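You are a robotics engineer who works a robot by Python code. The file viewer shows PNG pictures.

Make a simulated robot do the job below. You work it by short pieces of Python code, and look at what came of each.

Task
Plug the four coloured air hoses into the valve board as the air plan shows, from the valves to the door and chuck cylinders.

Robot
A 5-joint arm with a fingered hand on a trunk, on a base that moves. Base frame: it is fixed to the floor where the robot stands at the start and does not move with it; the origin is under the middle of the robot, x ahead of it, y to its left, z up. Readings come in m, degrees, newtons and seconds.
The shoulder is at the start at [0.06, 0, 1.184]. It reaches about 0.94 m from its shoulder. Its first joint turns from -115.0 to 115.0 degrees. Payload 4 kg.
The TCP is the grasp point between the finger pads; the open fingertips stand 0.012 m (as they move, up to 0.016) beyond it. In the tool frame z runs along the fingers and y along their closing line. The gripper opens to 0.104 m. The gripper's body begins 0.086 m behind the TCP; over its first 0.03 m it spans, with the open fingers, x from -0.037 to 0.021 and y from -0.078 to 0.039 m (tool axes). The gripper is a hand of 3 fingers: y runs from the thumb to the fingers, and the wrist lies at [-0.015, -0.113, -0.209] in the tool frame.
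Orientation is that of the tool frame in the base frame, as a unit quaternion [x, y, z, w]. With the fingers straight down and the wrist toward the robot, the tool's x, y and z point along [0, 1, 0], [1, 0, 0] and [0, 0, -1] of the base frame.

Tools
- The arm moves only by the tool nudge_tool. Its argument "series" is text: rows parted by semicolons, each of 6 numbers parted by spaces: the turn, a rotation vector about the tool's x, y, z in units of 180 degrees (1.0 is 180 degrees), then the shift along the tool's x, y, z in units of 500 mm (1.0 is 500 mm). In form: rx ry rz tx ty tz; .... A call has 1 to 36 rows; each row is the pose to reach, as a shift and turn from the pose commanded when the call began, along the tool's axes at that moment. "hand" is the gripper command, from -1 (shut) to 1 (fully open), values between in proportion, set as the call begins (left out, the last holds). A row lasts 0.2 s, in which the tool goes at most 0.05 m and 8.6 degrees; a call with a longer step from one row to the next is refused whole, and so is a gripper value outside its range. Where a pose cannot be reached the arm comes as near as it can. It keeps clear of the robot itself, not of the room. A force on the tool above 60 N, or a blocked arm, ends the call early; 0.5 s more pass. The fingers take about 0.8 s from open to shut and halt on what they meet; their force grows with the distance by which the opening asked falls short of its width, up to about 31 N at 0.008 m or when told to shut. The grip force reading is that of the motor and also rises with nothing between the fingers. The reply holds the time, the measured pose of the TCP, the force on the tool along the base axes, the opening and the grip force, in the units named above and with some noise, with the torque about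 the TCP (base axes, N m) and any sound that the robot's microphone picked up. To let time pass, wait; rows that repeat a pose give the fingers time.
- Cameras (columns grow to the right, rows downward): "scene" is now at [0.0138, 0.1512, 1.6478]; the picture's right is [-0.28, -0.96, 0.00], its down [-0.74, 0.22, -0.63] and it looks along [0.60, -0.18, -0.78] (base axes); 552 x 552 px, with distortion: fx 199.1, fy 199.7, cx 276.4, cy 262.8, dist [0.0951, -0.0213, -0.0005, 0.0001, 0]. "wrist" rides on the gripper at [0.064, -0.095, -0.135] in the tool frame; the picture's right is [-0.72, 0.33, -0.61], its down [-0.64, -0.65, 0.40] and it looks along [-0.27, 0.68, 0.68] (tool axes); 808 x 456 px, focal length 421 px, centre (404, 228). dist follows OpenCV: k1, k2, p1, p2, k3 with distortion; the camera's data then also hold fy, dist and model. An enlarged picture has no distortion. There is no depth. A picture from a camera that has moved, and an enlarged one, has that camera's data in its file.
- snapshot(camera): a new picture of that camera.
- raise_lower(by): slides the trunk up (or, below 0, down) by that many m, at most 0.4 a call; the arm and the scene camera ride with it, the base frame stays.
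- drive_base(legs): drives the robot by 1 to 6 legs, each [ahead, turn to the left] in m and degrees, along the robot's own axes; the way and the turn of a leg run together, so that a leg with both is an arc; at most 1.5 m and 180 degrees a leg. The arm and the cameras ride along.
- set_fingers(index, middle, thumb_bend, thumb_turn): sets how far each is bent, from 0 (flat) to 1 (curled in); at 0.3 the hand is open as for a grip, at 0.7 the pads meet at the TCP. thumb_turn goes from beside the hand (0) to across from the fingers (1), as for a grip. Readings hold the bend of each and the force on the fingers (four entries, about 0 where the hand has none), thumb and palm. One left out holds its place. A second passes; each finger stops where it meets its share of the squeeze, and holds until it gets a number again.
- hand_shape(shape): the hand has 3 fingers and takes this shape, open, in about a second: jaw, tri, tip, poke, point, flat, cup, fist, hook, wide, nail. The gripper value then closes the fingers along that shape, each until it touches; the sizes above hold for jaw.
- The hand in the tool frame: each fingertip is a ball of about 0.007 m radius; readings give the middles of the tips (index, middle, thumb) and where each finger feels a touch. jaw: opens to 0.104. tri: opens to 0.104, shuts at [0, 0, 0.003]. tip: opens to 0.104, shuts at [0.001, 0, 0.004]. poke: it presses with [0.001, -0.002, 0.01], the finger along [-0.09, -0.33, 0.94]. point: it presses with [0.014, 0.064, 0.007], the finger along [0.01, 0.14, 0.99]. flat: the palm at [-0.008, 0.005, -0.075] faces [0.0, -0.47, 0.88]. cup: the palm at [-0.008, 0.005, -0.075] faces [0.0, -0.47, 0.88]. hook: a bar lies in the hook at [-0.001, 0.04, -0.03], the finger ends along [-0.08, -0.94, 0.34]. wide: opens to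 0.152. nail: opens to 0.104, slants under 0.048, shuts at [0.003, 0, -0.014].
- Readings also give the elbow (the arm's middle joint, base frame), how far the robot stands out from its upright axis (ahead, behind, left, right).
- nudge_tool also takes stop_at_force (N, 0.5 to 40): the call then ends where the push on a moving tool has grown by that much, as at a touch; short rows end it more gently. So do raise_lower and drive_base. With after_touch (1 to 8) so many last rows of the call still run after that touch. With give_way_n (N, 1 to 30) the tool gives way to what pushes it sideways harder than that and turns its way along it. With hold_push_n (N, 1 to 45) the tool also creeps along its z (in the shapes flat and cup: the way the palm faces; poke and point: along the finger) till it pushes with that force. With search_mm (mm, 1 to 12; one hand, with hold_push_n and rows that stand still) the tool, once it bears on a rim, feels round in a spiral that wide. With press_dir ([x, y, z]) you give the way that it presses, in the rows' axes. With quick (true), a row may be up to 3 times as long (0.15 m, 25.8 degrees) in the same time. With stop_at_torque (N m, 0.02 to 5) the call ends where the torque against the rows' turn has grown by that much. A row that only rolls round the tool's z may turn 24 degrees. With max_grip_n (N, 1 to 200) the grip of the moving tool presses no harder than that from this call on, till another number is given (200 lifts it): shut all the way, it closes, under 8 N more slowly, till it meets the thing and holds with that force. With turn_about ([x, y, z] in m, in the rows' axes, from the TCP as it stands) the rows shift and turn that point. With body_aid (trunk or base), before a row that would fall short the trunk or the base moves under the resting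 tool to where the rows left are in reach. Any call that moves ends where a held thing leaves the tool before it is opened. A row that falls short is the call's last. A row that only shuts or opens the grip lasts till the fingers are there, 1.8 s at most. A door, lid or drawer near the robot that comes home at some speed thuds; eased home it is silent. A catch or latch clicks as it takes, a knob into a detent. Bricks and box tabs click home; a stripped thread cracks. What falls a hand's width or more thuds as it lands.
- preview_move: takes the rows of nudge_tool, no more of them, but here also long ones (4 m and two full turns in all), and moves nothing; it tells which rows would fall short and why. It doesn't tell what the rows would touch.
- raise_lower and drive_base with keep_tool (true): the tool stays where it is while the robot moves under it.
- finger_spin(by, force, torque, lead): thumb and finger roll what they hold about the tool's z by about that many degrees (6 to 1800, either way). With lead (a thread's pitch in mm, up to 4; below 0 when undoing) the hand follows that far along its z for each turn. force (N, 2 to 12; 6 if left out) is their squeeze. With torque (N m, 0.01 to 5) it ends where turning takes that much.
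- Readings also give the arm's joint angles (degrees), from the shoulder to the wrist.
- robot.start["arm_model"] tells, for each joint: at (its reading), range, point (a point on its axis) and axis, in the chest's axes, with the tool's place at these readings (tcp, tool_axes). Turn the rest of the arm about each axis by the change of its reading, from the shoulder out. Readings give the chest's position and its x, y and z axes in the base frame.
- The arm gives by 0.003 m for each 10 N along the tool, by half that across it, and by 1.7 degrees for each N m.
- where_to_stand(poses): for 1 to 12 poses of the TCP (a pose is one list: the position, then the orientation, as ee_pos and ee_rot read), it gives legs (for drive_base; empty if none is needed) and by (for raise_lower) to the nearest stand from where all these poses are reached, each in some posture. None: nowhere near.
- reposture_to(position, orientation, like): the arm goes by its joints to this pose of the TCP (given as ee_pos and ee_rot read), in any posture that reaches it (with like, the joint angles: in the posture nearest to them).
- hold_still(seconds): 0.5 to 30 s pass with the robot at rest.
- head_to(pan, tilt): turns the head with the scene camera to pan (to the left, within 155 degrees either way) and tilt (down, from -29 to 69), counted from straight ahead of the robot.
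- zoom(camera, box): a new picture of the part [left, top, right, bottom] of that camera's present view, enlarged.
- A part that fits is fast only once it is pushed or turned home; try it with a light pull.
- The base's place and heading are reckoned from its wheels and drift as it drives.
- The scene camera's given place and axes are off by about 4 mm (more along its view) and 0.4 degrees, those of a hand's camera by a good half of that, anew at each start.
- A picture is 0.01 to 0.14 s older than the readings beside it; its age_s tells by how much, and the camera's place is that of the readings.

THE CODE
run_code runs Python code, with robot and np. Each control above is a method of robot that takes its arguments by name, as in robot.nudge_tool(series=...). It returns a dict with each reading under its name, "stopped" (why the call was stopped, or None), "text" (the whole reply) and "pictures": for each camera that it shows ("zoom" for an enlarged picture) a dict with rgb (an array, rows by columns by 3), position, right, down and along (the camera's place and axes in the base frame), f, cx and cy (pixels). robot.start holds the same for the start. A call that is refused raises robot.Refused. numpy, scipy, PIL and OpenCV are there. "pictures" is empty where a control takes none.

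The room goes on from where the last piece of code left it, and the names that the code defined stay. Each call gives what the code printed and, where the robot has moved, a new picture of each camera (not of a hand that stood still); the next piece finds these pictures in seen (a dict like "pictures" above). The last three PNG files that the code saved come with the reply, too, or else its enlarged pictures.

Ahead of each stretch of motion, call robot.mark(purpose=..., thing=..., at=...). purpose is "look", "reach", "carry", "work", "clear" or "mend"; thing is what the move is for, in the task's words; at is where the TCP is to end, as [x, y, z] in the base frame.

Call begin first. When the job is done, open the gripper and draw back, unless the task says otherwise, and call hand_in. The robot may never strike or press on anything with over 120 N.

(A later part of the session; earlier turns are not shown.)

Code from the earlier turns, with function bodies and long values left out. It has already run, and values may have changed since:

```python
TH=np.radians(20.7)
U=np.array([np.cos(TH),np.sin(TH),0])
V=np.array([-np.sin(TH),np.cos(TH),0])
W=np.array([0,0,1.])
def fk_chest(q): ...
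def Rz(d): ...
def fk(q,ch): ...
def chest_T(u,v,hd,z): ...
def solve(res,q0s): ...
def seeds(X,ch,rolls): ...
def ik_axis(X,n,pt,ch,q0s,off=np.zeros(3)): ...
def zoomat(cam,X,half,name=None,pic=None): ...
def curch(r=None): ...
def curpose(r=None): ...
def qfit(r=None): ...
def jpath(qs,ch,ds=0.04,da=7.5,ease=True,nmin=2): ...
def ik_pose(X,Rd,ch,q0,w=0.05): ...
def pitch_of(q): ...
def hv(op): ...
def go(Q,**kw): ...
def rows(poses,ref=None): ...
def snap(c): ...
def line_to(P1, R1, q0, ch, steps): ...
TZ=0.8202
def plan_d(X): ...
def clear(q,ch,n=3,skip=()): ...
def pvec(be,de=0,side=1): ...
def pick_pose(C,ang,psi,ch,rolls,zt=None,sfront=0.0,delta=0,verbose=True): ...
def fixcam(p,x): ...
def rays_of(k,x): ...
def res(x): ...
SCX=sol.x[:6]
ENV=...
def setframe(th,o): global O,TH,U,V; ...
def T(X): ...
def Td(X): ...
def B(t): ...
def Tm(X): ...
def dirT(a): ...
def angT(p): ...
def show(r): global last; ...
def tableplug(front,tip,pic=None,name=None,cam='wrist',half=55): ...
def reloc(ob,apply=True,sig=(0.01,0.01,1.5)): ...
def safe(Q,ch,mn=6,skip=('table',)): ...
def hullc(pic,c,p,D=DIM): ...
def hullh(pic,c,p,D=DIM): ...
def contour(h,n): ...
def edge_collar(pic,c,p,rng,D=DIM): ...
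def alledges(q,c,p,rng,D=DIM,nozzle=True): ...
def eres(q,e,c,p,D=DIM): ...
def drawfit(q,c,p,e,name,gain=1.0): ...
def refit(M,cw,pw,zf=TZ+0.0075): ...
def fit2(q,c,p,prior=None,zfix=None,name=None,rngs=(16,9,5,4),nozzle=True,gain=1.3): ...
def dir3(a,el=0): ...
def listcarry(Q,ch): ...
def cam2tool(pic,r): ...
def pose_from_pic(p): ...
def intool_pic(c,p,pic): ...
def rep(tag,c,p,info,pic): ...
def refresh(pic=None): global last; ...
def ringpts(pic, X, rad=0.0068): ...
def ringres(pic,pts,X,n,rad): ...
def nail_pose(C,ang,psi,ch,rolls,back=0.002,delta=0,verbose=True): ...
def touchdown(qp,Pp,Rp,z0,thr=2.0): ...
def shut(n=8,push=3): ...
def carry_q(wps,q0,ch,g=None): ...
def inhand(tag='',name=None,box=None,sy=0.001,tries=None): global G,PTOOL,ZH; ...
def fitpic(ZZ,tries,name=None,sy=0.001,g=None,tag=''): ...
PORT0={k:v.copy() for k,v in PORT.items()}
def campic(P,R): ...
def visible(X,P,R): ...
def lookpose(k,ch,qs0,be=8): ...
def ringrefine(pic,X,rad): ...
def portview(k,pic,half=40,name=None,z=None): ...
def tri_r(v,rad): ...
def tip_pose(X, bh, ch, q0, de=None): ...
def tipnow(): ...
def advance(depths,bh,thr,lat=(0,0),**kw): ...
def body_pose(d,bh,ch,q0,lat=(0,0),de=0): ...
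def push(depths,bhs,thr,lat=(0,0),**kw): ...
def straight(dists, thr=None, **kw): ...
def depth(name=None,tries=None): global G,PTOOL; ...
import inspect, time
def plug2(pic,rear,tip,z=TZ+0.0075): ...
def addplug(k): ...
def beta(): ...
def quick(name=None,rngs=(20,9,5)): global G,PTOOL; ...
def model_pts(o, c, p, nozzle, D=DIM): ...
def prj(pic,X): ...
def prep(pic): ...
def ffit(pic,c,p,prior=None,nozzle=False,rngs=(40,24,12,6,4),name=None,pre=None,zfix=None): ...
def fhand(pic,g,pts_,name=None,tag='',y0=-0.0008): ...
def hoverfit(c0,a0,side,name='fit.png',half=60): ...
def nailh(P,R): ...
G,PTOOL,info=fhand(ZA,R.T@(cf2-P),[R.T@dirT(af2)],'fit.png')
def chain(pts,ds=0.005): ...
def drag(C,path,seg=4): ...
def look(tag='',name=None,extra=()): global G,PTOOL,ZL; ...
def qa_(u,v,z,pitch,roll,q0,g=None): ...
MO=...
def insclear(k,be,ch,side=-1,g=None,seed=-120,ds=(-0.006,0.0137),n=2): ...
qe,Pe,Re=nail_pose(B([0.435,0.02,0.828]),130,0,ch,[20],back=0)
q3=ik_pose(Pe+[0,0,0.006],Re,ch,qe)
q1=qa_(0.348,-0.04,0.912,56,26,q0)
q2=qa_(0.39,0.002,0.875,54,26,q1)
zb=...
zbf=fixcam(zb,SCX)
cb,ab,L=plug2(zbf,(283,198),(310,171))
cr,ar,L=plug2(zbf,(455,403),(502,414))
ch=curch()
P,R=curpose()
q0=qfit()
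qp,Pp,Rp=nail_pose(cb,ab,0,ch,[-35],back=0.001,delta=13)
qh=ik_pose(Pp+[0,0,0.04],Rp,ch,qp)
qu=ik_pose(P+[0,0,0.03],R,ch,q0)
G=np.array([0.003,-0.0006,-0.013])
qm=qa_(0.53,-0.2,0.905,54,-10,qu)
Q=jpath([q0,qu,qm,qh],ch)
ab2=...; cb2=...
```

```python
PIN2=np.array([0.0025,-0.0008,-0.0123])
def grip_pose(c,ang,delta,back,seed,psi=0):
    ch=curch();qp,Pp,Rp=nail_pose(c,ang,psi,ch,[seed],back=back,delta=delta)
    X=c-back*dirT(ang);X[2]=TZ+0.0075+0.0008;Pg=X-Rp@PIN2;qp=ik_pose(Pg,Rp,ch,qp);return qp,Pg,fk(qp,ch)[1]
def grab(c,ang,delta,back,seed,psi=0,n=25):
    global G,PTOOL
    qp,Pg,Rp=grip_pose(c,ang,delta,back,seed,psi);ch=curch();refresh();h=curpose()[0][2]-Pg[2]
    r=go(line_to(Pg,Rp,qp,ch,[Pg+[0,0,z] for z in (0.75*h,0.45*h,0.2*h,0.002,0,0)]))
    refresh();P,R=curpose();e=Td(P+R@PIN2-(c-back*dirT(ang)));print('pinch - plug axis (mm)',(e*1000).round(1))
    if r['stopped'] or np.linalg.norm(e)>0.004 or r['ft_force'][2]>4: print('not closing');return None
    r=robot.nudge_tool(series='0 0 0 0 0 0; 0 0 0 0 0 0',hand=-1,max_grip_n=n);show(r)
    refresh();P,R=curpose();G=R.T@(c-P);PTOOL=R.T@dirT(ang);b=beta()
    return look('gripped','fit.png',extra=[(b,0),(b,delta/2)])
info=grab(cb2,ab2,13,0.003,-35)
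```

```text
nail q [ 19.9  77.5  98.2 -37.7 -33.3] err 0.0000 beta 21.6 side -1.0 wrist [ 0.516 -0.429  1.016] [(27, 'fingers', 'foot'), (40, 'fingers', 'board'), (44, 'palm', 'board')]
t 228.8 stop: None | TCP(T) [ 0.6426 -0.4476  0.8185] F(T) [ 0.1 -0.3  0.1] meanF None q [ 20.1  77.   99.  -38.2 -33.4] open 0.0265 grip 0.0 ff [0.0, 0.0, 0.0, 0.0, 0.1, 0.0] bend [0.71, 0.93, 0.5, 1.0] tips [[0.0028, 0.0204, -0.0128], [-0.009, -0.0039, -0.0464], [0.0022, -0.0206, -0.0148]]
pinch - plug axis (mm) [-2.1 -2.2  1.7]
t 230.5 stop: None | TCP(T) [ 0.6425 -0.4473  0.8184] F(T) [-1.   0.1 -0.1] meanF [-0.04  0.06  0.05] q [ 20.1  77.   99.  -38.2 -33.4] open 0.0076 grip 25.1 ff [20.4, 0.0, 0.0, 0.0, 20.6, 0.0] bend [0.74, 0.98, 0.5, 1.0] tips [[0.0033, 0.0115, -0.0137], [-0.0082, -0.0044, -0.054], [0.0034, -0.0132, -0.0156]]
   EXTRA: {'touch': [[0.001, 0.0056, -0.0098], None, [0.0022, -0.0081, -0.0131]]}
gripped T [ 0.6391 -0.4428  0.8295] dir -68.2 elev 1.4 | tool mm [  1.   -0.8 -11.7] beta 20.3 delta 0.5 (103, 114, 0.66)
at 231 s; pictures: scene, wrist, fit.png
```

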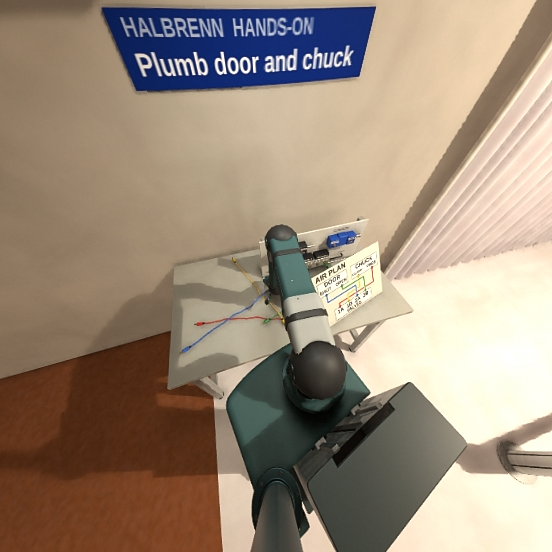

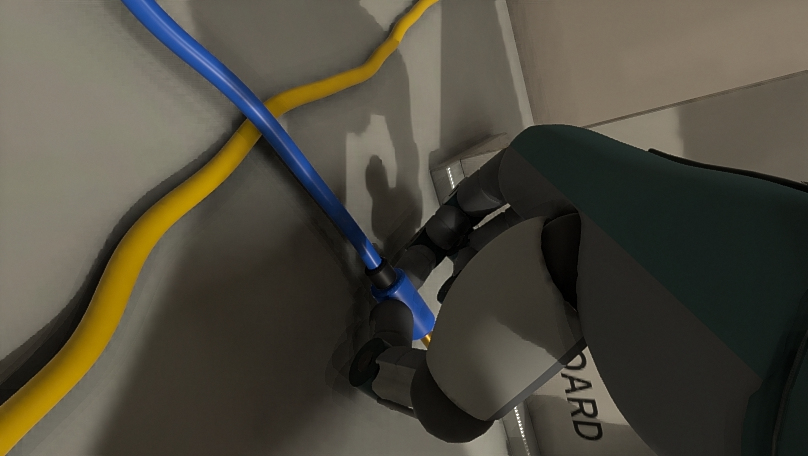

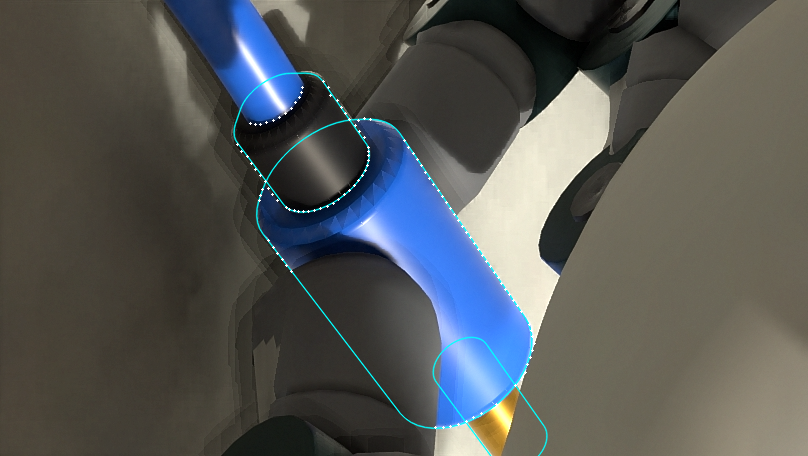

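```python
MOUTH=MO['2A'];ch=curch();q0=qfit();P,R=curpose()
def portq(d,ch,q0,lat=(0,0)):
    q,e=ik_axis(MOUTH+(d-0.0275)*U+lat[0]*V+lat[1]*W,U,PTOOL,ch,[q0],off=G)
    if e>1e-3: print('IK miss',e)
    return q
qu=ik_pose(P+[0,0,0.018],R,ch,q0)
qs=carry_q([(0.632,-0.50,0.875,-58,4,PTOOL),(0.622,-0.59,0.888,-36,5,PTOOL),(0.626,-0.675,0.889,-12,2,PTOOL)],qu,ch)
qe=portq(-0.007,ch,qs[-1])
Q=jpath([q0]+qs+[qe],ch,ds=0.025,da=6.5);listcarry(Q,ch);print(safe(Q,ch,8))
```

```text
[ 20.  75. 101. -38. -33.] plug [ 0.637 -0.443  0.839] dir -68 el 1 tip u 0.647 [(13, 'fingers', 'table'), (35, 'fingers', 'foot')]
[ 20.  73. 102. -37. -34.] plug [ 0.644 -0.444  0.854] dir -68 el 2 tip u 0.654 [(28, 'fingers', 'table'), (37, 'fingers', 'foot')]
[ 22.  70. 101. -32. -38.] plug [ 0.649 -0.46   0.868] dir -66 el 3 tip u 0.660 [(33, 'fingers', 'board'), (36, 'palm', 'board')]
[ 23.  69. 101. -25. -44.] plug [ 0.643 -0.478  0.873] dir -63 el 4 tip u 0.656 [(37, 'palm', 'SHUTblk'), (38, 'palm', 'board')]
[ 25.  68. 100. -20. -50.] plug [ 0.634 -0.495  0.875] dir -59 el 4 tip u 0.648 [(36, 'palm', 'SHUTport'), (38, 'palm', 'SHUTblk')]
[ 27.  68.  99. -16. -57.] plug [ 0.627 -0.514  0.875] dir -55 el 4 tip u 0.642 [(38, 'palm', 'SHUTport'), (42, 'palm', 'SHUTblk')]
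[ 28.  67.  98. -12. -64.] plug [ 0.623 -0.535  0.878] dir -50 el 5 tip u 0.640 [(40, 'palm', 'SHUTport'), (44, 'fingers', 'table')]
[ 30.  67.  97.  -9. -71.] plug [ 0.621 -0.556  0.881] dir -45 el 5 tip u 0.641 [(42, 'palm', 'SHUTport'), (45, 'palm', 'SHUTblk')]
[ 32.  67.  96.  -6. -79.] plug [ 0.621 -0.577  0.885] dir -39 el 5 tip u 0.643 [(47, 'palm', 'SHUTblk'), (48, 'fingers', 'table')]
[ 34.  67.  94.  -3. -87.] plug [ 0.622 -0.598  0.889] dir -34 el 5 tip u 0.645 [(41, 'fingers', 'manifold'), (42, 'cam', 'plan')]
[ 36.  67.  92.  -1. -94.] plug [ 0.623 -0.618  0.891] dir -28 el 4 tip u 0.647 [(35, 'cam', 'plan'), (36, 'fingers', 'manifold')]
[  37.   68.   90.    1. -102.] plug [ 0.623 -0.637  0.89 ] dir -23 el 4 tip u 0.648 [(30, 'cam', 'plan'), (34, 'palm', 'manifold')]
[  39.   69.   88.    3. -109.] plug [ 0.624 -0.657  0.889] dir -17 el 3 tip u 0.650 [(25, 'cam', 'plan'), (33, 'palm', 'manifold')]
[  41.   70.   86.    6. -117.] plug [ 0.626 -0.677  0.889] dir -11 el 2 tip u 0.653 [(20, 'cam', 'plan'), (35, 'stalk', 'plan')]
[  43.   71.   82.    8. -125.] plug [ 0.631 -0.7    0.888] dir -6 el 1 tip u 0.658 [(18, 'cam', 'plan'), (33, 'stalk', 'plan')]
[  44.   73.   80.    9. -130.] plug [ 0.635 -0.717  0.887] dir -2 el 0 tip u 0.662 [(18, 'cam', 'plan'), (32, 'stalk', 'plan')]
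[  45.   73.   78.   10. -133.] plug [ 0.637 -0.726  0.886] dir 0 el 0 tip u 0.665 [(18, 'cam', 'plan'), (25, 'fingers', 'plug2B')]
rows 17 least clearance (18, 'cam', 'plan') at row 14
True
at 231 s; pictures: none, as the robot has not moved
```

```python
robot.mark(purpose='carry',thing='blue hose to valve port 2A',at=fk(qe,ch)[0].tolist())
r=go(np.vstack([Q,Q[-1:]]))
def tiperr(): e=Td(tipnow()-MOUTH);print('tip - mouth (mm)',(e*1000).round(1));return e
look('at port','fit.png');e=tiperr()
```

```text
t 234.5 stop: None | TCP(T) [ 0.6425 -0.7323  0.8749] F(T) [ 0.4  0.3 -0.5] meanF None q [  44.4   73.6   78.1    9.4 -132.9] open 0.0073 grip 24.6 ff [22.7, 0.0, 0.0, 0.0, 22.4, 0.1] bend [0.74, 1.0, 0.5, 1.0] tips [[0.0037, 0.0095, -0.0133], [-0.0079, -0.0019, -0.0582], [0.0026, -0.0125, -0.0167]]
   EXTRA: {'touch': [[0.0022, 0.0061, -0.0124], None, [0.0034, -0.0079, -0.0147]]}
at port T [ 0.6367 -0.7233  0.8854] dir -0.8 elev 1.7 | tool mm [  1.   -0.6 -12.5] beta 19.8 delta -1.4 (87, 116, 0.49)
tip - mouth (mm) [-7.4  2.7  0.3]
at 235 s; pictures: scene, wrist, fit.png
```

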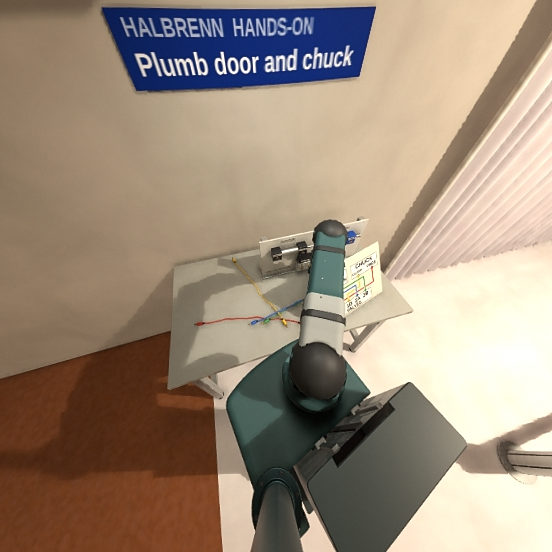

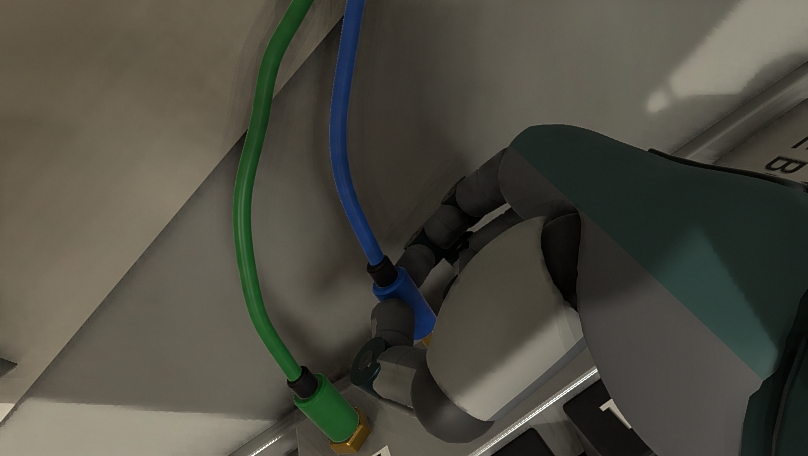

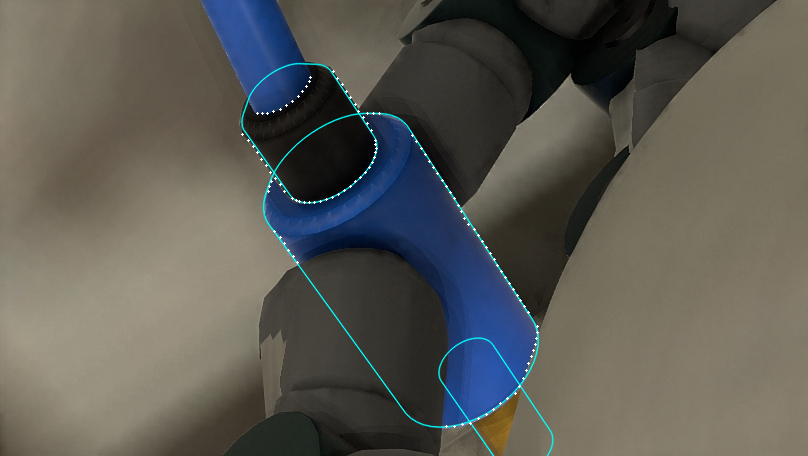

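```python
wp=refresh();cg=MO['2B']-0.0138*U
zz=zoomat('wrist',cg,70,None,wp)
c,p,info=ffit(zz,cg,U,prior=lambda c,p:np.r_[(c-cg)@U/0.001,Td(p)[1:]/0.02],name='fit2.png');print('green centre - expected mm',(Td(c-cg)*1000).round(1),angT(p),info)
dl=Td(c-cg);lat=tuple(np.clip(dl[1:],-0.002,0.002)*0.5) if info[0]>50 else (0,0);print(lat)
def feed(depths,thr,lat=(0,0),**kw):
    ch=curch();q=qfit();Q=[]
    for d in depths: q=portq(d,ch,q,lat);Q.append(q)
    if not safe(Q,ch,3): return None
    if thr: kw['stop_at_force']=thr
    r=go(np.array(Q),**kw);return r
robot.mark(purpose='work',thing='blue hose into valve port 2A',at=(curpose()[0]+0.021*U).tolist())
r=feed([-0.005,-0.003,-0.0015,0,0.0015,0.003,0.0045,0.006],3,lat)
look('fed','fit.png');e=tiperr()
```

```text
green centre - expected mm [ 0.2  0.7 -0.2] -1.918671175317214 (103, 140, 0.77)
(np.float64(0.00037183424832511316), np.float64(-0.00010115764633966684))
rows 8 least clearance (21, 'cam', 'plan') at row 0
t 240.0 stop: stopped in row 7: the force on the tool changed by as much as was asked; the commanded pose now lies on the row's line, as far along as the tool got | TCP(T) [ 0.6506 -0.7359  0.876 ] F(T) [-1.1  0.5  0. ] meanF None q [  44.4   74.8   73.9   14.2 -133.9] open 0.0074 grip 25.1 ff [23.1, 0.0, 0.0, 0.0, 22.5, 0.0] bend [0.75, 1.0, 0.5, 1.0] tips [[0.0039, 0.0093, -0.0142], [-0.0079, -0.0019, -0.0582], [0.0025, -0.0142, -0.0151]]
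   EXTRA: {'touch': [[0.0027, 0.0053, -0.0136], None, [0.0026, -0.0093, -0.0151]]}
fed T [ 0.644  -0.728   0.8865] dir -3.4 elev -0.6 | tool mm [  1.   -1.1 -13. ] beta 22.8 delta -3.5 (99, 117, 0.51)
tip - mouth (mm) [-0.1 -3.2  0.3]
at 240 s; pictures: scene, wrist, fit2.png, fit.png
```

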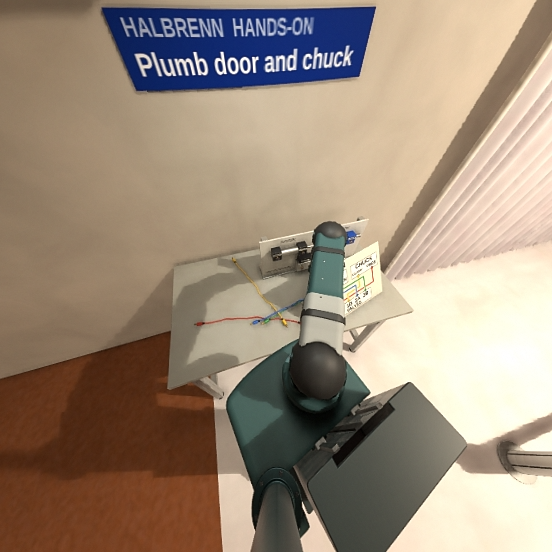

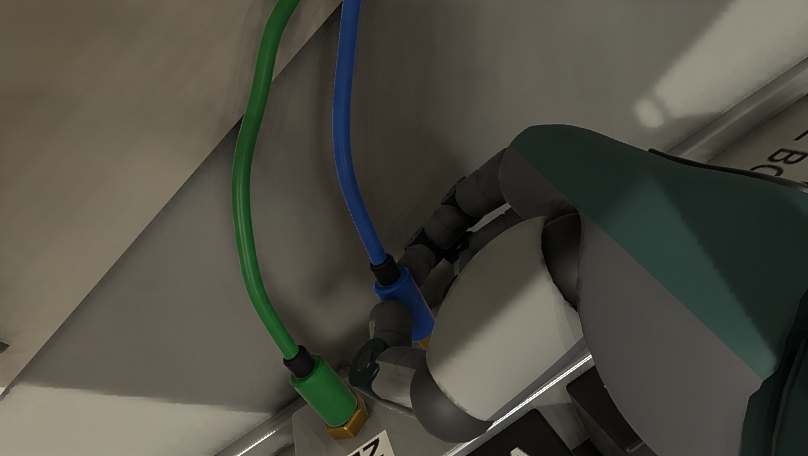

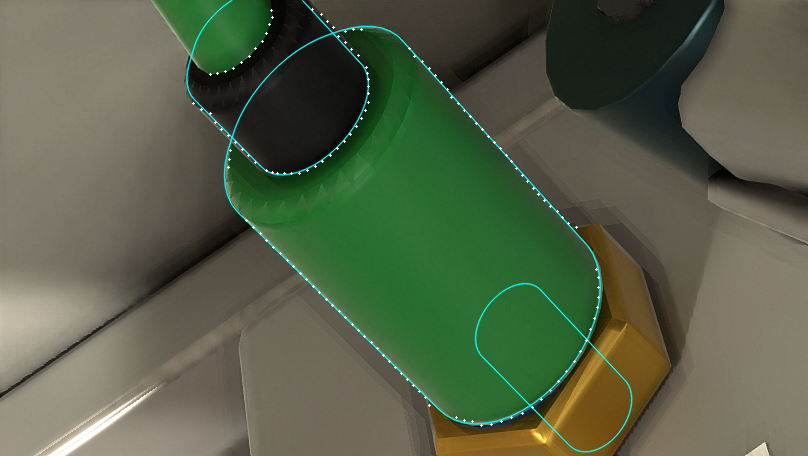

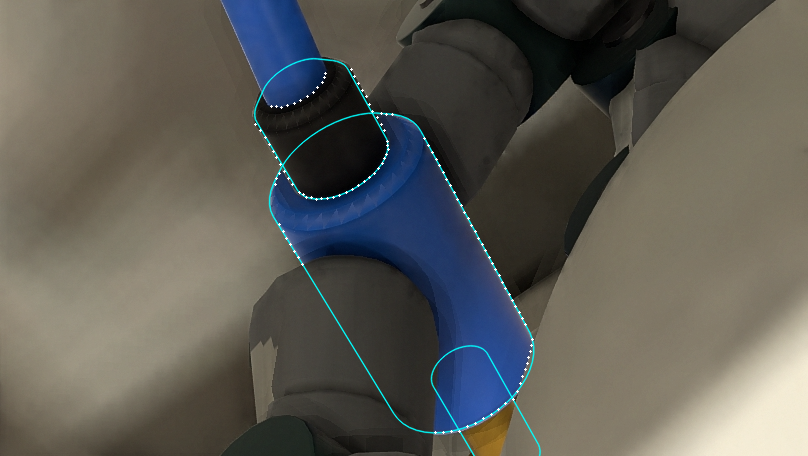

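```python
LAT=(0.0004,-0.0001)
def centre(d=-0.002,tol=0.0009,n=3):
    for i in range(n):
        ch=curch();q=portq(d,ch,qfit(),LAT);r=go(np.array([q,q]));look('centre');e=tiperr()
        if np.hypot(e[1]-LAT[0],e[2]-LAT[1])<tol: return True
    return False
def axial(dists,thr=None,lat=(0,0),**kw):
    refresh();P,R=curpose();ch=curch();q=qfit();Q=[]
    for d in dists: q=ik_axis(P+R@G+d*U+lat[0]*V+lat[1]*W,R@PTOOL,PTOOL,ch,[q],off=G)[0];Q.append(q)
    if not safe(Q,ch,3): return None
    if thr: kw['stop_at_force']=thr
    return go(np.array(Q),**kw)
if centre():
    r=axial(np.arange(0.0015,0.0091,0.0015),3);look('fed','fit.png');e=tiperr()
```

```text
t 240.6 stop: None | TCP(T) [ 0.6471 -0.7339  0.8778] F(T) [ 0.2 -0.3 -0.2] meanF None q [  44.4   74.1   76.4   11.4 -137.5] open 0.0074 grip 24.9 ff [23.1, 0.1, 0.0, 0.1, 22.6, 0.0] bend [0.75, 1.0, 0.5, 1.0] tips [[0.0039, 0.0093, -0.0142], [-0.0079, -0.0019, -0.0582], [0.0025, -0.0142, -0.0151]]
   EXTRA: {'touch': [[0.0031, 0.0044, -0.0129], None, [0.0034, -0.0087, -0.0143]]}
centre T [ 0.6419 -0.7264  0.8866] dir 0.0 elev -0.4 | tool mm [  0.9  -1.1 -13. ] beta 23.0 delta -3.3 (91, 117, 0.59)
tip - mouth (mm) [-2.2  0.   0.5]
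rows 6 least clearance (21, 'fingers', 'manifold') at row 5
t 242.7 stop: stopped in row 6: the force on the tool changed by as much as was asked; the commanded pose now lies on the row's line, as far along as the tool got | TCP(T) [ 0.6542 -0.7342  0.8752] F(T) [ 1.9 -1.1  0.2] meanF None q [  44.1   74.8   74.8   12.3 -137.1] open 0.0073 grip 24.5 ff [22.3, 0.0, 0.0, 0.1, 22.5, 0.0] bend [0.75, 1.0, 0.5, 1.0] tips [[0.0039, 0.0093, -0.0142], [-0.0079, -0.0019, -0.0582], [0.0025, -0.0142, -0.0151]]
   EXTRA: {'touch': [[0.0028, 0.0053, -0.0138], None, [0.0032, -0.0086, -0.0149]]}
fed T [ 0.6508 -0.7257  0.8873] dir -2.3 elev -1.2 | tool mm [  1.1  -1.4 -13.2] beta 25.3 delta -3.9 (98, 114, 0.57)
tip - mouth (mm) [ 6.6 -0.4  0.8]
at 243 s; pictures: scene, wrist, fit.png
```

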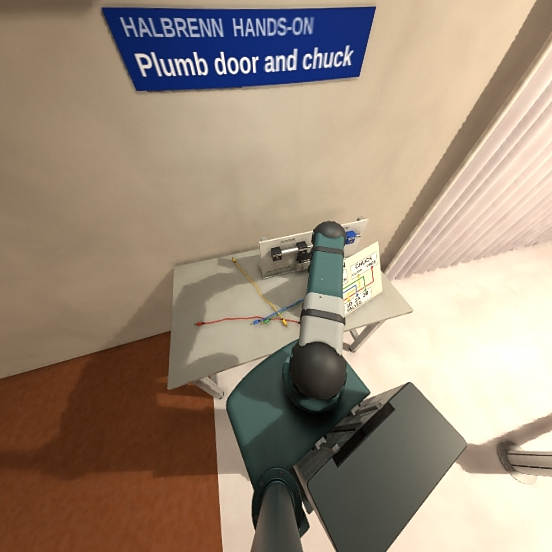

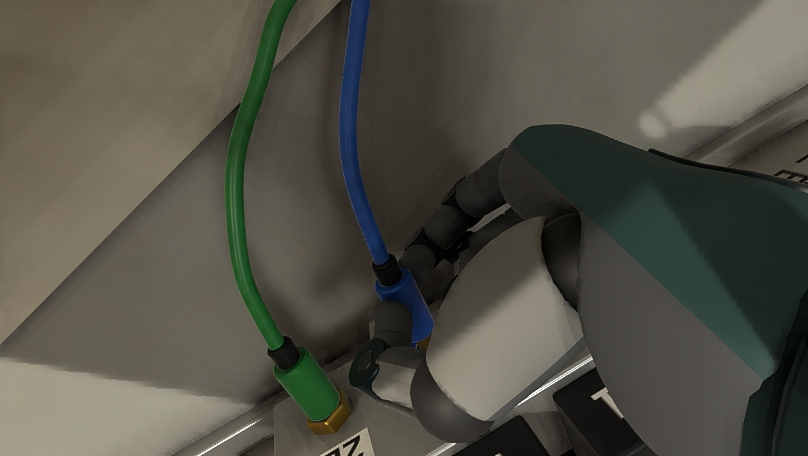

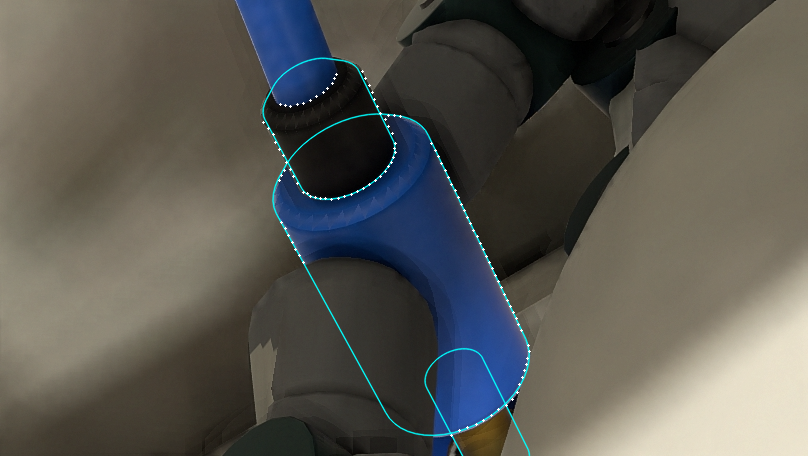

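```python
r=axial(np.arange(0.002,0.0201,0.002),22,lat=(-0.0007,-0.0005));print(r['text'][:300]);look('home','fit.png');e=tiperr()
```

```text
rows 10 least clearance (2, 'fingers', 'manifold') at row 9
Traceback (most recent call last):
  File "code133", line 2, in <module>
    r=axial(np.arange(0.002,0.0201,0.002),22,lat=(-0.0007,-0.0005));print(r['text'][:300]);look('home','fit.png');e=tiperr()
                                                                          ~^^^^^^^^
TypeError: 'NoneType' object is not subscriptable
at 243 s; pictures: none, as the robot has not moved
```

```python
def axial(dists,thr=None,lat=(0,0),real=1,**kw):
    refresh();P,R=curpose();ch=curch();q=qfit();Q=[]
    for d in dists: q=ik_axis(P+R@G+d*U+lat[0]*V+lat[1]*W,R@PTOOL,PTOOL,ch,[q],off=G)[0];Q.append(q)
    chk=[q for q,d in zip(Q,dists) if d<=real]
    if chk and not safe(chk,ch,3): return None
    if thr: kw['stop_at_force']=thr
    return go(np.array(Q),**kw)
r=axial(np.arange(0.002,0.0201,0.002),22,lat=(-0.0007,-0.0005),real=0.0101);look('home','fit.png');e=tiperr()
```

```text
rows 5 least clearance (12, 'fingers', 'manifold') at row 4
t 245.1 stop: None | TCP(T) [ 0.6674 -0.7327  0.8748] F(T) [-15.8  -1.7   1.1] meanF None q [  43.5   76.7   70.5   14.9 -136.4] open 0.0089 grip 25.2 ff [24.1, 0.0, 0.0, 0.1, 26.5, 0.1] bend [0.75, 1.0, 0.5, 1.0] tips [[0.0036, 0.008, -0.0154], [-0.0079, -0.0019, -0.0582], [0.0061, -0.0141, -0.0156]]
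   EXTRA: {'touch': [[0.0021, 0.0055, -0.0132], None, [0.0054, -0.0089, -0.016]], 'heard': 'snap'}
home T [ 0.6592 -0.726   0.8847] dir -3.0 elev 1.9 | tool mm [  4.1  -1.4 -14.9] beta 23.7 delta -6.8 (84, 117, 0.54)
tip - mouth (mm) [15.  -1.1 -0.3]
at 245 s; pictures: scene, wrist, fit.png
```

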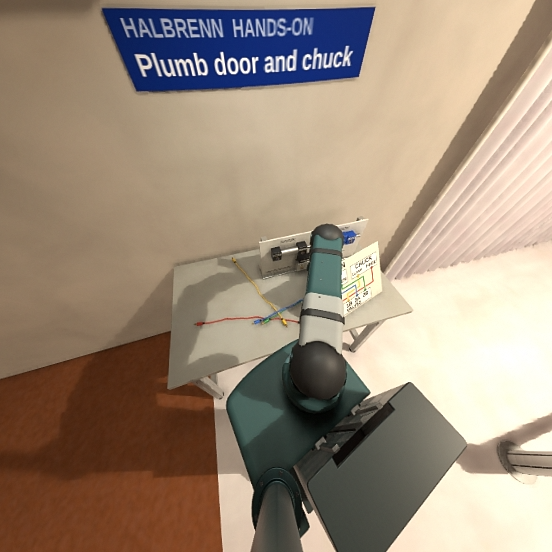

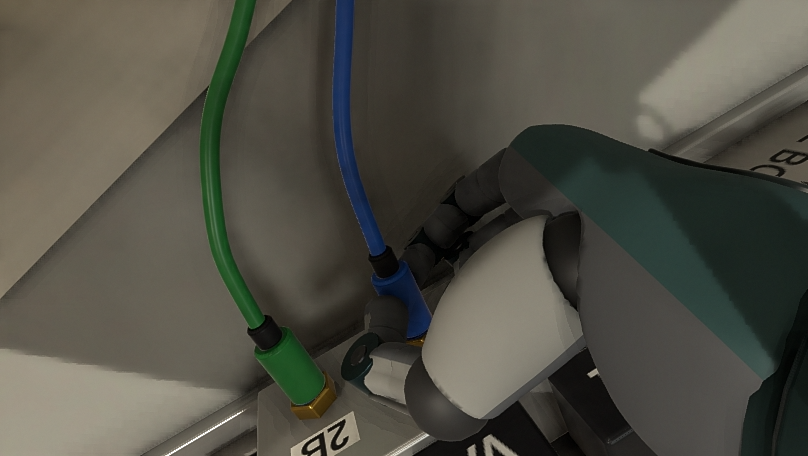

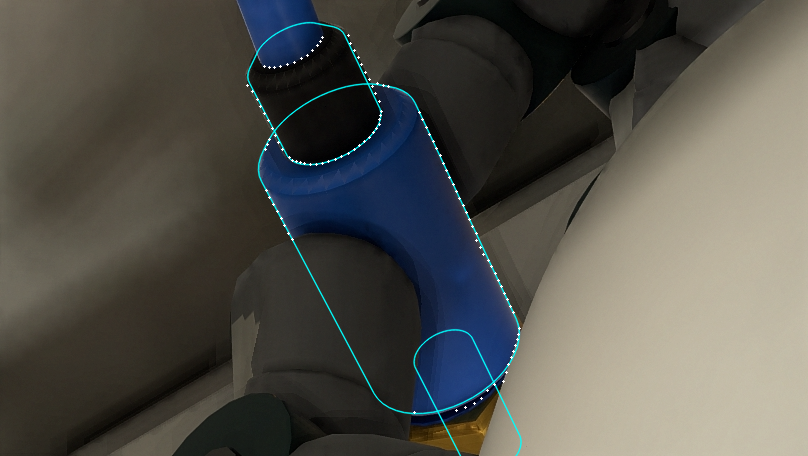

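```python
robot.mark(purpose='work',thing='blue hose in valve port 2A (light pull check)',at=(curpose()[0]-0.006*U).tolist())
r=axial([-0.004,-0.008,-0.010,-0.011,-0.011,-0.011],real=-1);look('pulled');e=tiperr()
```

```text
t 246.3 stop: None | TCP(T) [ 0.666  -0.7342  0.8749] F(T) [ 3.  -0.   0.2] meanF [ 1.8  -1.2   1.18] q [  43.7   76.    71.9   13.9 -136.6] open 0.0077 grip 25.5 ff [22.3, 0.0, 0.0, 0.0, 23.7, 0.1] bend [0.75, 1.0, 0.5, 1.0] tips [[0.0039, 0.0101, -0.0142], [-0.0079, -0.0019, -0.0582], [0.0051, -0.0123, -0.0163]]
   EXTRA: {'touch': [[0.0036, 0.006, -0.0133], None, [0.0034, -0.0085, -0.0144]]}
pulled T [ 0.659  -0.7252  0.8855] dir -2.7 elev 0.8 | tool mm [  2.4  -1.4 -14.2] beta 24.2 delta -5.7 (95, 116, 0.56)
tip - mouth (mm) [14.9 -0.1 -0. ]
at 246 s; pictures: scene, wrist, 355_zoom.png
```

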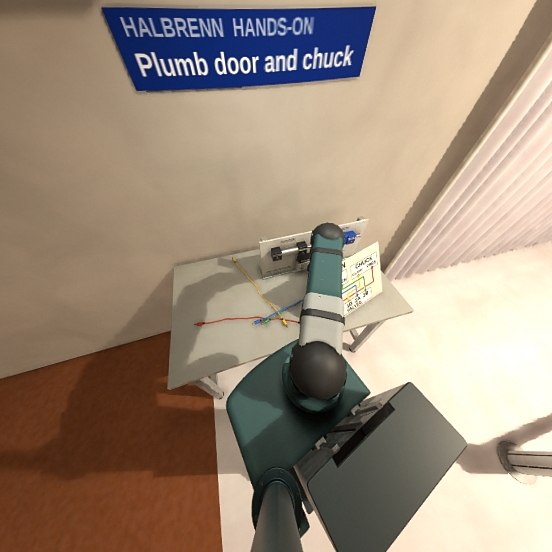

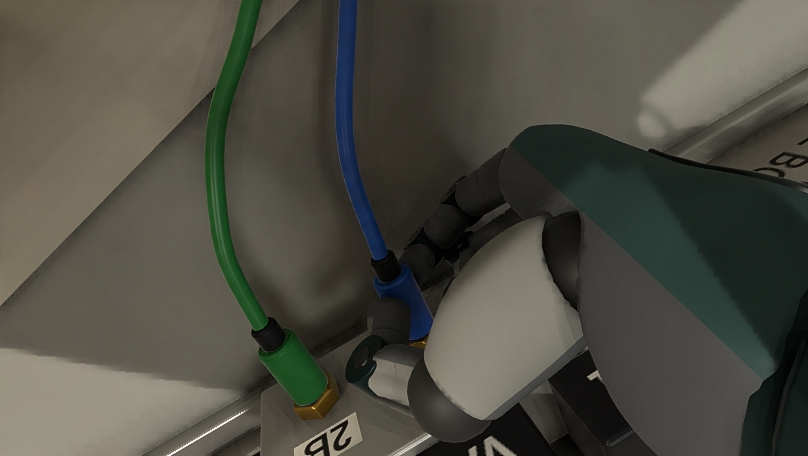

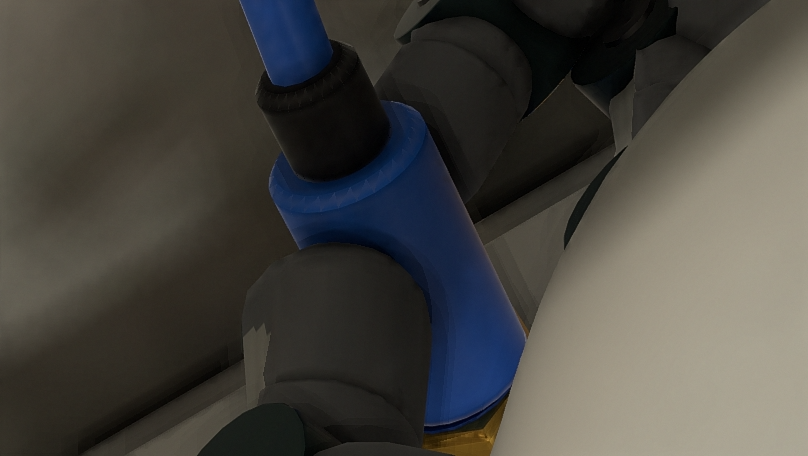

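```python
r=axial([-0.002,-0.003,-0.003,-0.003],real=-1);look('pulled');e=tiperr()
sp=snap('scene');spf=fixcam(sp,SCX);zb=zoomat('scene',B([0.50,-0.34,0.828]),46,'zb.png',spf)
```

```text
t 247.2 stop: None | TCP(T) [ 0.6647 -0.7358  0.8765] F(T) [7.5 0.4 0.2] meanF [6.98 0.36 0.41] q [  43.8   75.7   72.4   13.6 -136.7] open 0.0074 grip 24.7 ff [23.0, 0.0, 0.0, 0.0, 22.9, 0.0] bend [0.75, 1.0, 0.5, 1.0] tips [[0.0039, 0.0101, -0.0142], [-0.0079, -0.0019, -0.0582], [0.0031, -0.0132, -0.0161]]
   EXTRA: {'touch': [[0.0024, 0.0054, -0.0131], None, [0.003, -0.0096, -0.0149]]}
pulled T [ 0.6579 -0.7257  0.8861] dir -1.0 elev -0.2 | tool mm [  1.3  -1.2 -14. ] beta 23.7 delta -3.8 (98, 117, 0.49)
tip - mouth (mm) [13.8  0.2  0.1]
at 247 s; pictures: scene, wrist, zb.png
```

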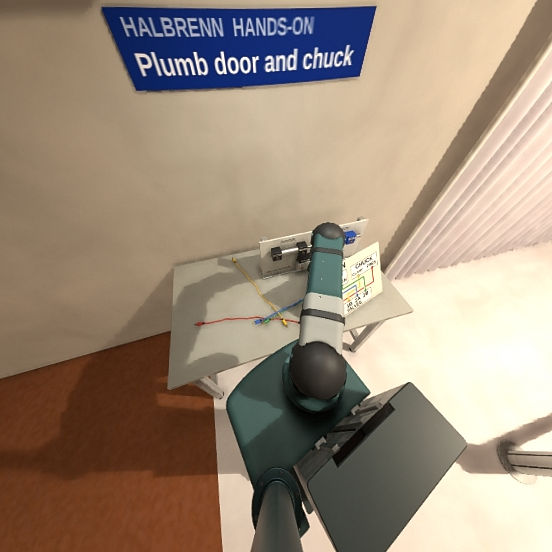

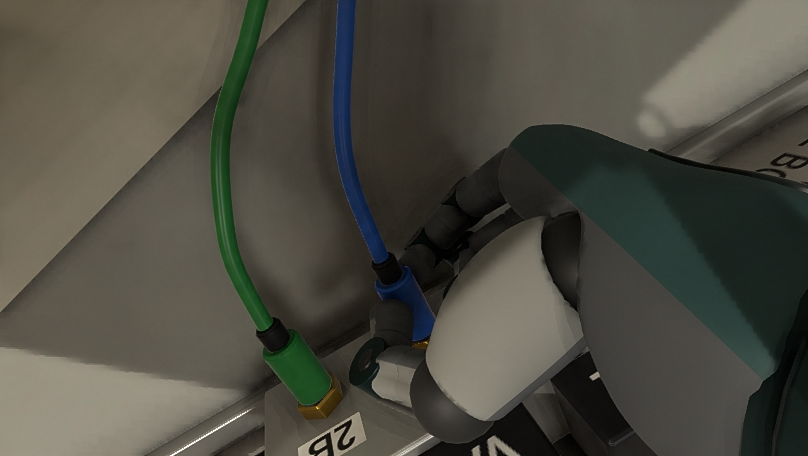

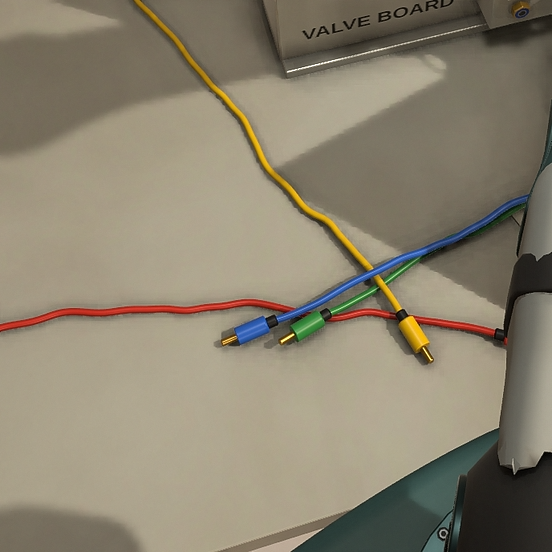

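```python
zbf=fixcam(zb,SCX)
for nm,a,b in (('yellow',(406,319),(431,362)),('green',(322,319),(280,343)),('blue',(267,323),(221,344))):
    c,an,L=plug2(zbf,a,b);print(nm,T(c),round(an,1),round(L,4))
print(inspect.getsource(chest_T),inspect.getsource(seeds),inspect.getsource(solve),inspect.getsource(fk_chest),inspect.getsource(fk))
print(robot.start['arm_model'])
for k in ('SHUT','OPEN','CLAMP','FREE'): MO[k]=B(PORT0[k]+[-0.0016,-0.0022,-0.0019])
addplug('2A')
zy=zoomat('scene',B([0.80,-0.29,0.828]),25,'zy.png',spf)
```

```text
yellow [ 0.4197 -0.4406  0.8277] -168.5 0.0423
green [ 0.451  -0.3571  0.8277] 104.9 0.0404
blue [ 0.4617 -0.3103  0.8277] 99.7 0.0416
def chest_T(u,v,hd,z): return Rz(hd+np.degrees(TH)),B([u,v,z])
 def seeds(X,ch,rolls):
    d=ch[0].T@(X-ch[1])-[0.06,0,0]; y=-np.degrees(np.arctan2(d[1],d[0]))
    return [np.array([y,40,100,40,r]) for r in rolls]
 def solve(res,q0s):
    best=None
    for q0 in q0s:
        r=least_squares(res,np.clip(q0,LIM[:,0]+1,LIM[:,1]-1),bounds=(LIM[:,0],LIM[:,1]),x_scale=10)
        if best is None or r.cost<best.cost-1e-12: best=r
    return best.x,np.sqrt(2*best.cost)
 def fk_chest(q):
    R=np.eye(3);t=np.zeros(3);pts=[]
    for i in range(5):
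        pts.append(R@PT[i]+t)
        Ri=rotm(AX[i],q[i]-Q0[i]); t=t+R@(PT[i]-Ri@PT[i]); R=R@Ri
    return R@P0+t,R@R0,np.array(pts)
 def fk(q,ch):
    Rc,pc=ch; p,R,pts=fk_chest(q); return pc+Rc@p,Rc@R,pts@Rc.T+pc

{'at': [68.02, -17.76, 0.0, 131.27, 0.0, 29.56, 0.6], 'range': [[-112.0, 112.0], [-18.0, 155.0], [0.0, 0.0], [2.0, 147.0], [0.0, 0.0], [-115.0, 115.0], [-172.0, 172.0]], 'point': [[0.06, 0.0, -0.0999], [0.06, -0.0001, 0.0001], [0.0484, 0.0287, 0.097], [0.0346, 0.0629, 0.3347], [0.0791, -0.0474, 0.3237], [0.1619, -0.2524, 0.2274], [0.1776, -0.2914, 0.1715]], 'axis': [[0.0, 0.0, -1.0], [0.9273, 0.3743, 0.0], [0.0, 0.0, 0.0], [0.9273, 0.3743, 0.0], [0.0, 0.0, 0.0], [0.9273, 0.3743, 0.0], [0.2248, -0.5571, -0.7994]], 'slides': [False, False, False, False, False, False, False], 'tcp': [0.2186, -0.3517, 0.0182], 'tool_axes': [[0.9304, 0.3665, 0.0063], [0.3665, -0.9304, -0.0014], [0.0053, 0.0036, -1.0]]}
at 247 s; pictures: zy.png
```

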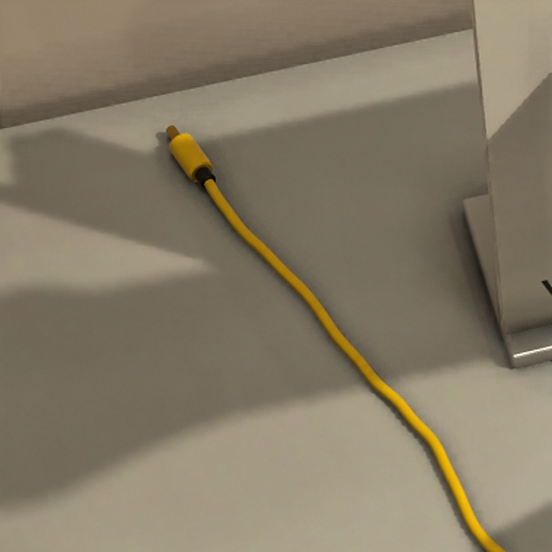

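```python
zyf=fixcam(zy,SCX);cy,ay,L=plug2(zyf,(202,170),(170,128));print('yellow far',T(cy),ay,L)
def chS(u,v,z,hd=0): 
    Rr=Rz(hd+np.degrees(TH));return Rr,B([u,v,z])-Rr@[0.06,0,0]
def allsol(X,n,pt,ch,g,rolls=(-150,-90,-30,30,90,150)):
    out=[]
    for s in seeds(X,ch,rolls):
        q,e=ik_axis(X,n,pt,ch,[s],off=g)
        if e<1e-3 and not any(np.abs(q-o).max()<2 for o in out): out.append(q)
    return out
def gof(be,side): return np.array([0.0025,-0.0008,-0.013])+0.002*pvec(be,0,side)
def portscore(k,be,side,ch):
    pt=pvec(be,0,side);g=gof(be,side);best=(-999,)
    for q in allsol(MO[k]-0.0135*U,U,pt,ch,g,rolls=(-130,-50,50,130)):
        q2,e=ik_axis(MO[k]-0.037*U,U,pt,ch,[q],off=g)
        c=min(clear(q,ch,1)[0],clear(q2,ch,1)[0])
        if e<1e-3 and c[0]>best[0]: best=(c[0],c[1][:4]+'/'+c[2][:6],int(pitch_of(q)),int(q[4]))
    return best
t0=time.time()
for k in ('1B','1A'):
    for v in (-0.2,-0.3,-0.395):
        ch_=chS(0.114,v,1.33)
        print(k,v,' | '.join('%d:%s'%(be,' '.join(map(str,portscore(k,be,-1,ch_)))) for be in (0,10,20,30,45,60)))
print(time.time()-t0)
```

```text
yellow far [ 0.8986 -0.26    0.8277] 19.07674446881759 0.039209794795555274
1B -0.2 0:-999 | 10:-999 | 20:9 bloc/OPENpo 69 -143 | 30:12 fore/plan 58 -152 | 45:-999 | 60:7 palm/table 23 158
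1B -0.3 0:-23 ring/OPENbl 89 -122 | 10:-12 ring/OPENpo 80 -128 | 20:8 ring/OPENpo 71 -135 | 30:16 fore/plan 61 -144 | 45:-24 fore/plan 47 -161 | 60:-999
1B -0.395 0:-23 ring/OPENbl 89 -114 | 10:-11 ring/OPENpo 81 -120 | 20:8 ring/OPENpo 72 -127 | 30:15 fore/plan 63 -136 | 45:-24 fore/plan 51 -151 | 60:-999
1A -0.2 0:-999 | 10:-2 ring/OPENbl 80 -132 | 20:13 fing/manifo 70 -139 | 30:17 fing/manifo 60 -149 | 45:20 fing/table 45 -167 | 60:12 palm/table 29 166
1A -0.3 0:-25 ring/OPENbl 89 -118 | 10:-5 ring/OPENpo 80 -124 | 20:13 fing/manifo 71 -132 | 30:17 fing/manifo 62 -140 | 45:9 fore/plan 49 -156 | 60:-999
1A -0.395 0:-25 ring/OPENbl 89 -110 | 10:-7 ring/OPENpo 81 -116 | 20:13 fing/manifo 73 -123 | 30:17 fing/manifo 64 -131 | 45:-10 fore/plan 52 -146 | 60:-15 fore/plan 42 -166
5.494994401931763
at 247 s; pictures: none, as the robot has not moved
```

```python
addplug('1B');addplug('1A')
t0=time.time();ENVK=dict(ENV)
for k in ('OPEN','SHUT','CLAMP','FREE'):
    own=ENV.pop(k+'port')
    for v,z in ((-0.395,1.33),(-0.395,1.45),(-0.6,1.40),(-0.8,1.45)):
        if k in('OPEN','SHUT') and v<-0.7: continue
        ch_=chS(0.114,v,z)
        for side in (-1,1):
            print(k,v,z,side,' | '.join('%d:%s'%(be,' '.join(map(str,portscore(k,be,side,ch_)))) for be in (-10,0,10,20,35,50)))
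    ENV[k+'port']=own
print(time.time()-t0)
ENV.pop('plug1B');ENV.pop('plug1A');
```

```text
OPEN -0.395 1.33 -1 -10:-9 palm/barrel 98 -103 | 0:0 palm/barrel 89 -109 | 10:8 fing/OPENbl 81 -115 | 20:13 fing/OPENbl 73 -122 | 35:20 fing/OPENbl 60 -135 | 50:21 fing/OPENbl 49 -151
OPEN -0.395 1.33 1 -10:9 fing/OPENbl 98 57 | 0:16 fing/OPENbl 89 64 | 10:18 fing/OPENbl 81 69 | 20:19 fing/OPENbl 72 75 | 35:20 fing/OPENbl 59 83 | 50:8 bloc/plan 47 92
OPEN -0.395 1.45 -1 -10:-9 palm/barrel 98 -103 | 0:0 palm/barrel 89 -109 | 10:8 fing/OPENbl 81 -115 | 20:13 fing/OPENbl 73 -122 | 35:20 fing/OPENbl 60 -135 | 50:21 fing/OPENbl 49 -151
OPEN -0.395 1.45 1 -10:9 fing/OPENbl 98 57 | 0:16 fing/OPENbl 89 64 | 10:18 fing/OPENbl 81 69 | 20:19 fing/OPENbl 72 75 | 35:20 fing/OPENbl 59 83 | 50:8 bloc/plan 47 92
OPEN -0.6 1.4 -1 -10:-9 palm/barrel 97 -83 | 0:0 palm/barrel 89 -89 | 10:8 fing/OPENbl 82 -95 | 20:13 fing/OPENbl 74 -101 | 35:20 fing/OPENbl 62 -111 | 50:14 cam/plan 52 -124
OPEN -0.6 1.4 1 -10:9 fing/OPENbl 98 78 | 0:16 fing/OPENbl 89 84 | 10:18 fing/OPENbl 81 90 | 20:19 fing/OPENbl 74 97 | 35:20 fing/OPENbl 62 107 | 50:6 ring/plan 52 120
SHUT -0.395 1.33 -1 -10:1 fing/SHUTbl 98 -90 | 0:4 fing/SHUTbl 89 -96 | 10:8 fing/SHUTbl 81 -102 | 20:13 fing/SHUTbl 74 -108 | 35:20 fing/SHUTbl 62 -119 | 50:21 fing/SHUTbl 52 -132
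SHUT -0.395 1.33 1 -10:1 palm/barrel 98 71 | 0:10 palm/barrel 89 77 | 10:18 fing/SHUTbl 81 83 | 20:19 fing/SHUTbl 73 89 | 35:20 fing/SHUTbl 62 99 | 50:20 fing/SHUTbl 51 111
SHUT -0.395 1.45 -1 -10:1 fing/SHUTbl 98 -90 | 0:4 fing/SHUTbl 89 -96 | 10:8 fing/SHUTbl 81 -102 | 20:13 fing/SHUTbl 74 -108 | 35:20 fing/SHUTbl 62 -119 | 50:21 fing/SHUTbl 52 -132
SHUT -0.395 1.45 1 -10:1 palm/barrel 98 71 | 0:10 palm/barrel 89 77 | 10:18 fing/SHUTbl 81 83 | 20:19 fing/SHUTbl 73 89 | 35:20 fing/SHUTbl 62 99 | 50:20 fing/SHUTbl 51 111
SHUT -0.6 1.4 -1 -10:1 fing/SHUTbl 98 -69 | 0:4 fing/SHUTbl 89 -75 | 10:8 fing/SHUTbl 81 -81 | 20:13 fing/SHUTbl 73 -86 | 35:19 fing/SHUTbl 61 -95 | 50:20 cam/plan 50 -105
SHUT -0.6 1.4 1 -10:1 palm/barrel 98 93 | 0:10 palm/barrel 89 99 | 10:18 fing/SHUTbl 81 106 | 20:19 fing/SHUTbl 73 113 | 35:20 fing/SHUTbl 62 125 | 50:20 fing/SHUTbl 51 140
CLAMP -0.395 1.33 -1 -10:-999 | 0:4 fing/CLAMPb 89 -124 | 10:8 fing/CLAMPb 80 -130 | 20:13 fing/CLAMPb 70 -138 | 35:20 fing/CLAMPb 56 -152 | 50:-999
CLAMP -0.395 1.33 1 -10:-999 | 0:5 palm/CLAMPb 89 50 | 10:15 palm/CLAMPb 79 55 | 20:17 palm/plan 69 60 | 35:2 palm/plan 53 66 | 50:-31 ring/plan 37 71
CLAMP -0.395 1.45 -1 -10:-999 | 0:-999 | 10:8 fing/CLAMPb 80 -130 | 20:13 fing/CLAMPb 70 -138 | 35:20 fing/CLAMPb 56 -152 | 50:-999
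CLAMP -0.395 1.45 1 -10:-999 | 0:-999 | 10:15 palm/CLAMPb 79 55 | 20:17 palm/plan 69 60 | 35:2 palm/plan 53 66 | 50:-31 ring/plan 37 71
CLAMP -0.6 1.4 -1 -10:1 fing/CLAMPb 98 -101 | 0:4 fing/CLAMPb 89 -107 | 10:8 fing/CLAMPb 81 -113 | 20:13 fing/CLAMPb 73 -120 | 35:20 fing/CLAMPb 61 -132 | 50:0 ring/plan 50 -148
CLAMP -0.6 1.4 1 -10:-4 palm/CLAMPb 98 59 | 0:5 palm/CLAMPb 89 66 | 10:15 palm/CLAMPb 81 72 | 20:17 palm/plan 72 77 | 35:-6 palm/plan 60 86 | 50:-20 ring/plan 48 95
CLAMP -0.8 1.45 -1 -10:1 fing/CLAMPb 97 -81 | 0:4 fing/CLAMPb 89 -87 | 10:8 fing/CLAMPb 82 -93 | 20:13 fing/CLAMPb 74 -99 | 35:20 fing/CLAMPb 62 -109 | 50:4 palm/plan 52 -121
CLAMP -0.8 1.45 1 -10:-4 palm/CLAMPb 97 80 | 0:5 palm/CLAMPb 89 86 | 10:15 palm/CLAMPb 82 92 | 20:12 palm/plan 74 99 | 35:-14 palm/plan 62 110 | 50:-17 ring/plan 52 123
FREE -0.395 1.33 -1 -10:-999 | 0:-999 | 10:-999 | 20:13 fing/CLAMPb 68 -145 | 35:3 ring/plan 52 -160 | 50:-999
FREE -0.395 1.33 1 -10:-999 | 0:-999 | 10:-999 | 20:-9 palm/plan 66 54 | 35:-12 palm/plan 49 59 | 50:-31 ring/plan 28 60
FREE -0.395 1.45 -1 -10:-999 | 0:-999 | 10:-999 | 20:13 fing/CLAMPb 68 -145 | 35:3 ring/plan 52 -160 | 50:-999
FREE -0.395 1.45 1 -10:-999 | 0:-999 | 10:-999 | 20:-9 palm/plan 66 54 | 35:-12 palm/plan 49 59 | 50:-31 ring/plan 28 60
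FREE -0.6 1.4 -1 -10:-14 palm/CLAMPb 98 -110 | 0:-5 palm/CLAMPb 89 -116 | 10:5 palm/CLAMPb 81 -122 | 20:13 fing/CLAMPb 72 -129 | 35:2 palm/plan 59 -142 | 50:-24 ring/plan 46 -160
FREE -0.6 1.4 1 -10:9 fing/CLAMPb 99 51 | 0:13 palm/plan 89 57 | 10:1 palm/plan 80 63 | 20:-7 palm/plan 71 68 | 35:-12 palm/plan 57 76 | 50:-24 ring/plan 43 83
FREE -0.8 1.45 -1 -10:-14 palm/CLAMPb 98 -91 | 0:-5 palm/CLAMPb 89 -97 | 10:5 palm/CLAMPb 81 -103 | 20:13 fing/CLAMPb 74 -109 | 35:-5 palm/plan 62 -121 | 50:-12 palm/plan 51 -134
FREE -0.8 1.45 1 -10:9 fing/CLAMPb 98 69 | 0:13 palm/plan 89 76 | 10:2 palm/plan 81 82 | 20:-5 palm/plan 73 88 | 35:-12 palm/plan 61 97 | 50:-16 ring/plan 51 109
23.351904153823853
at 247 s; pictures: none, as the robot has not moved
```

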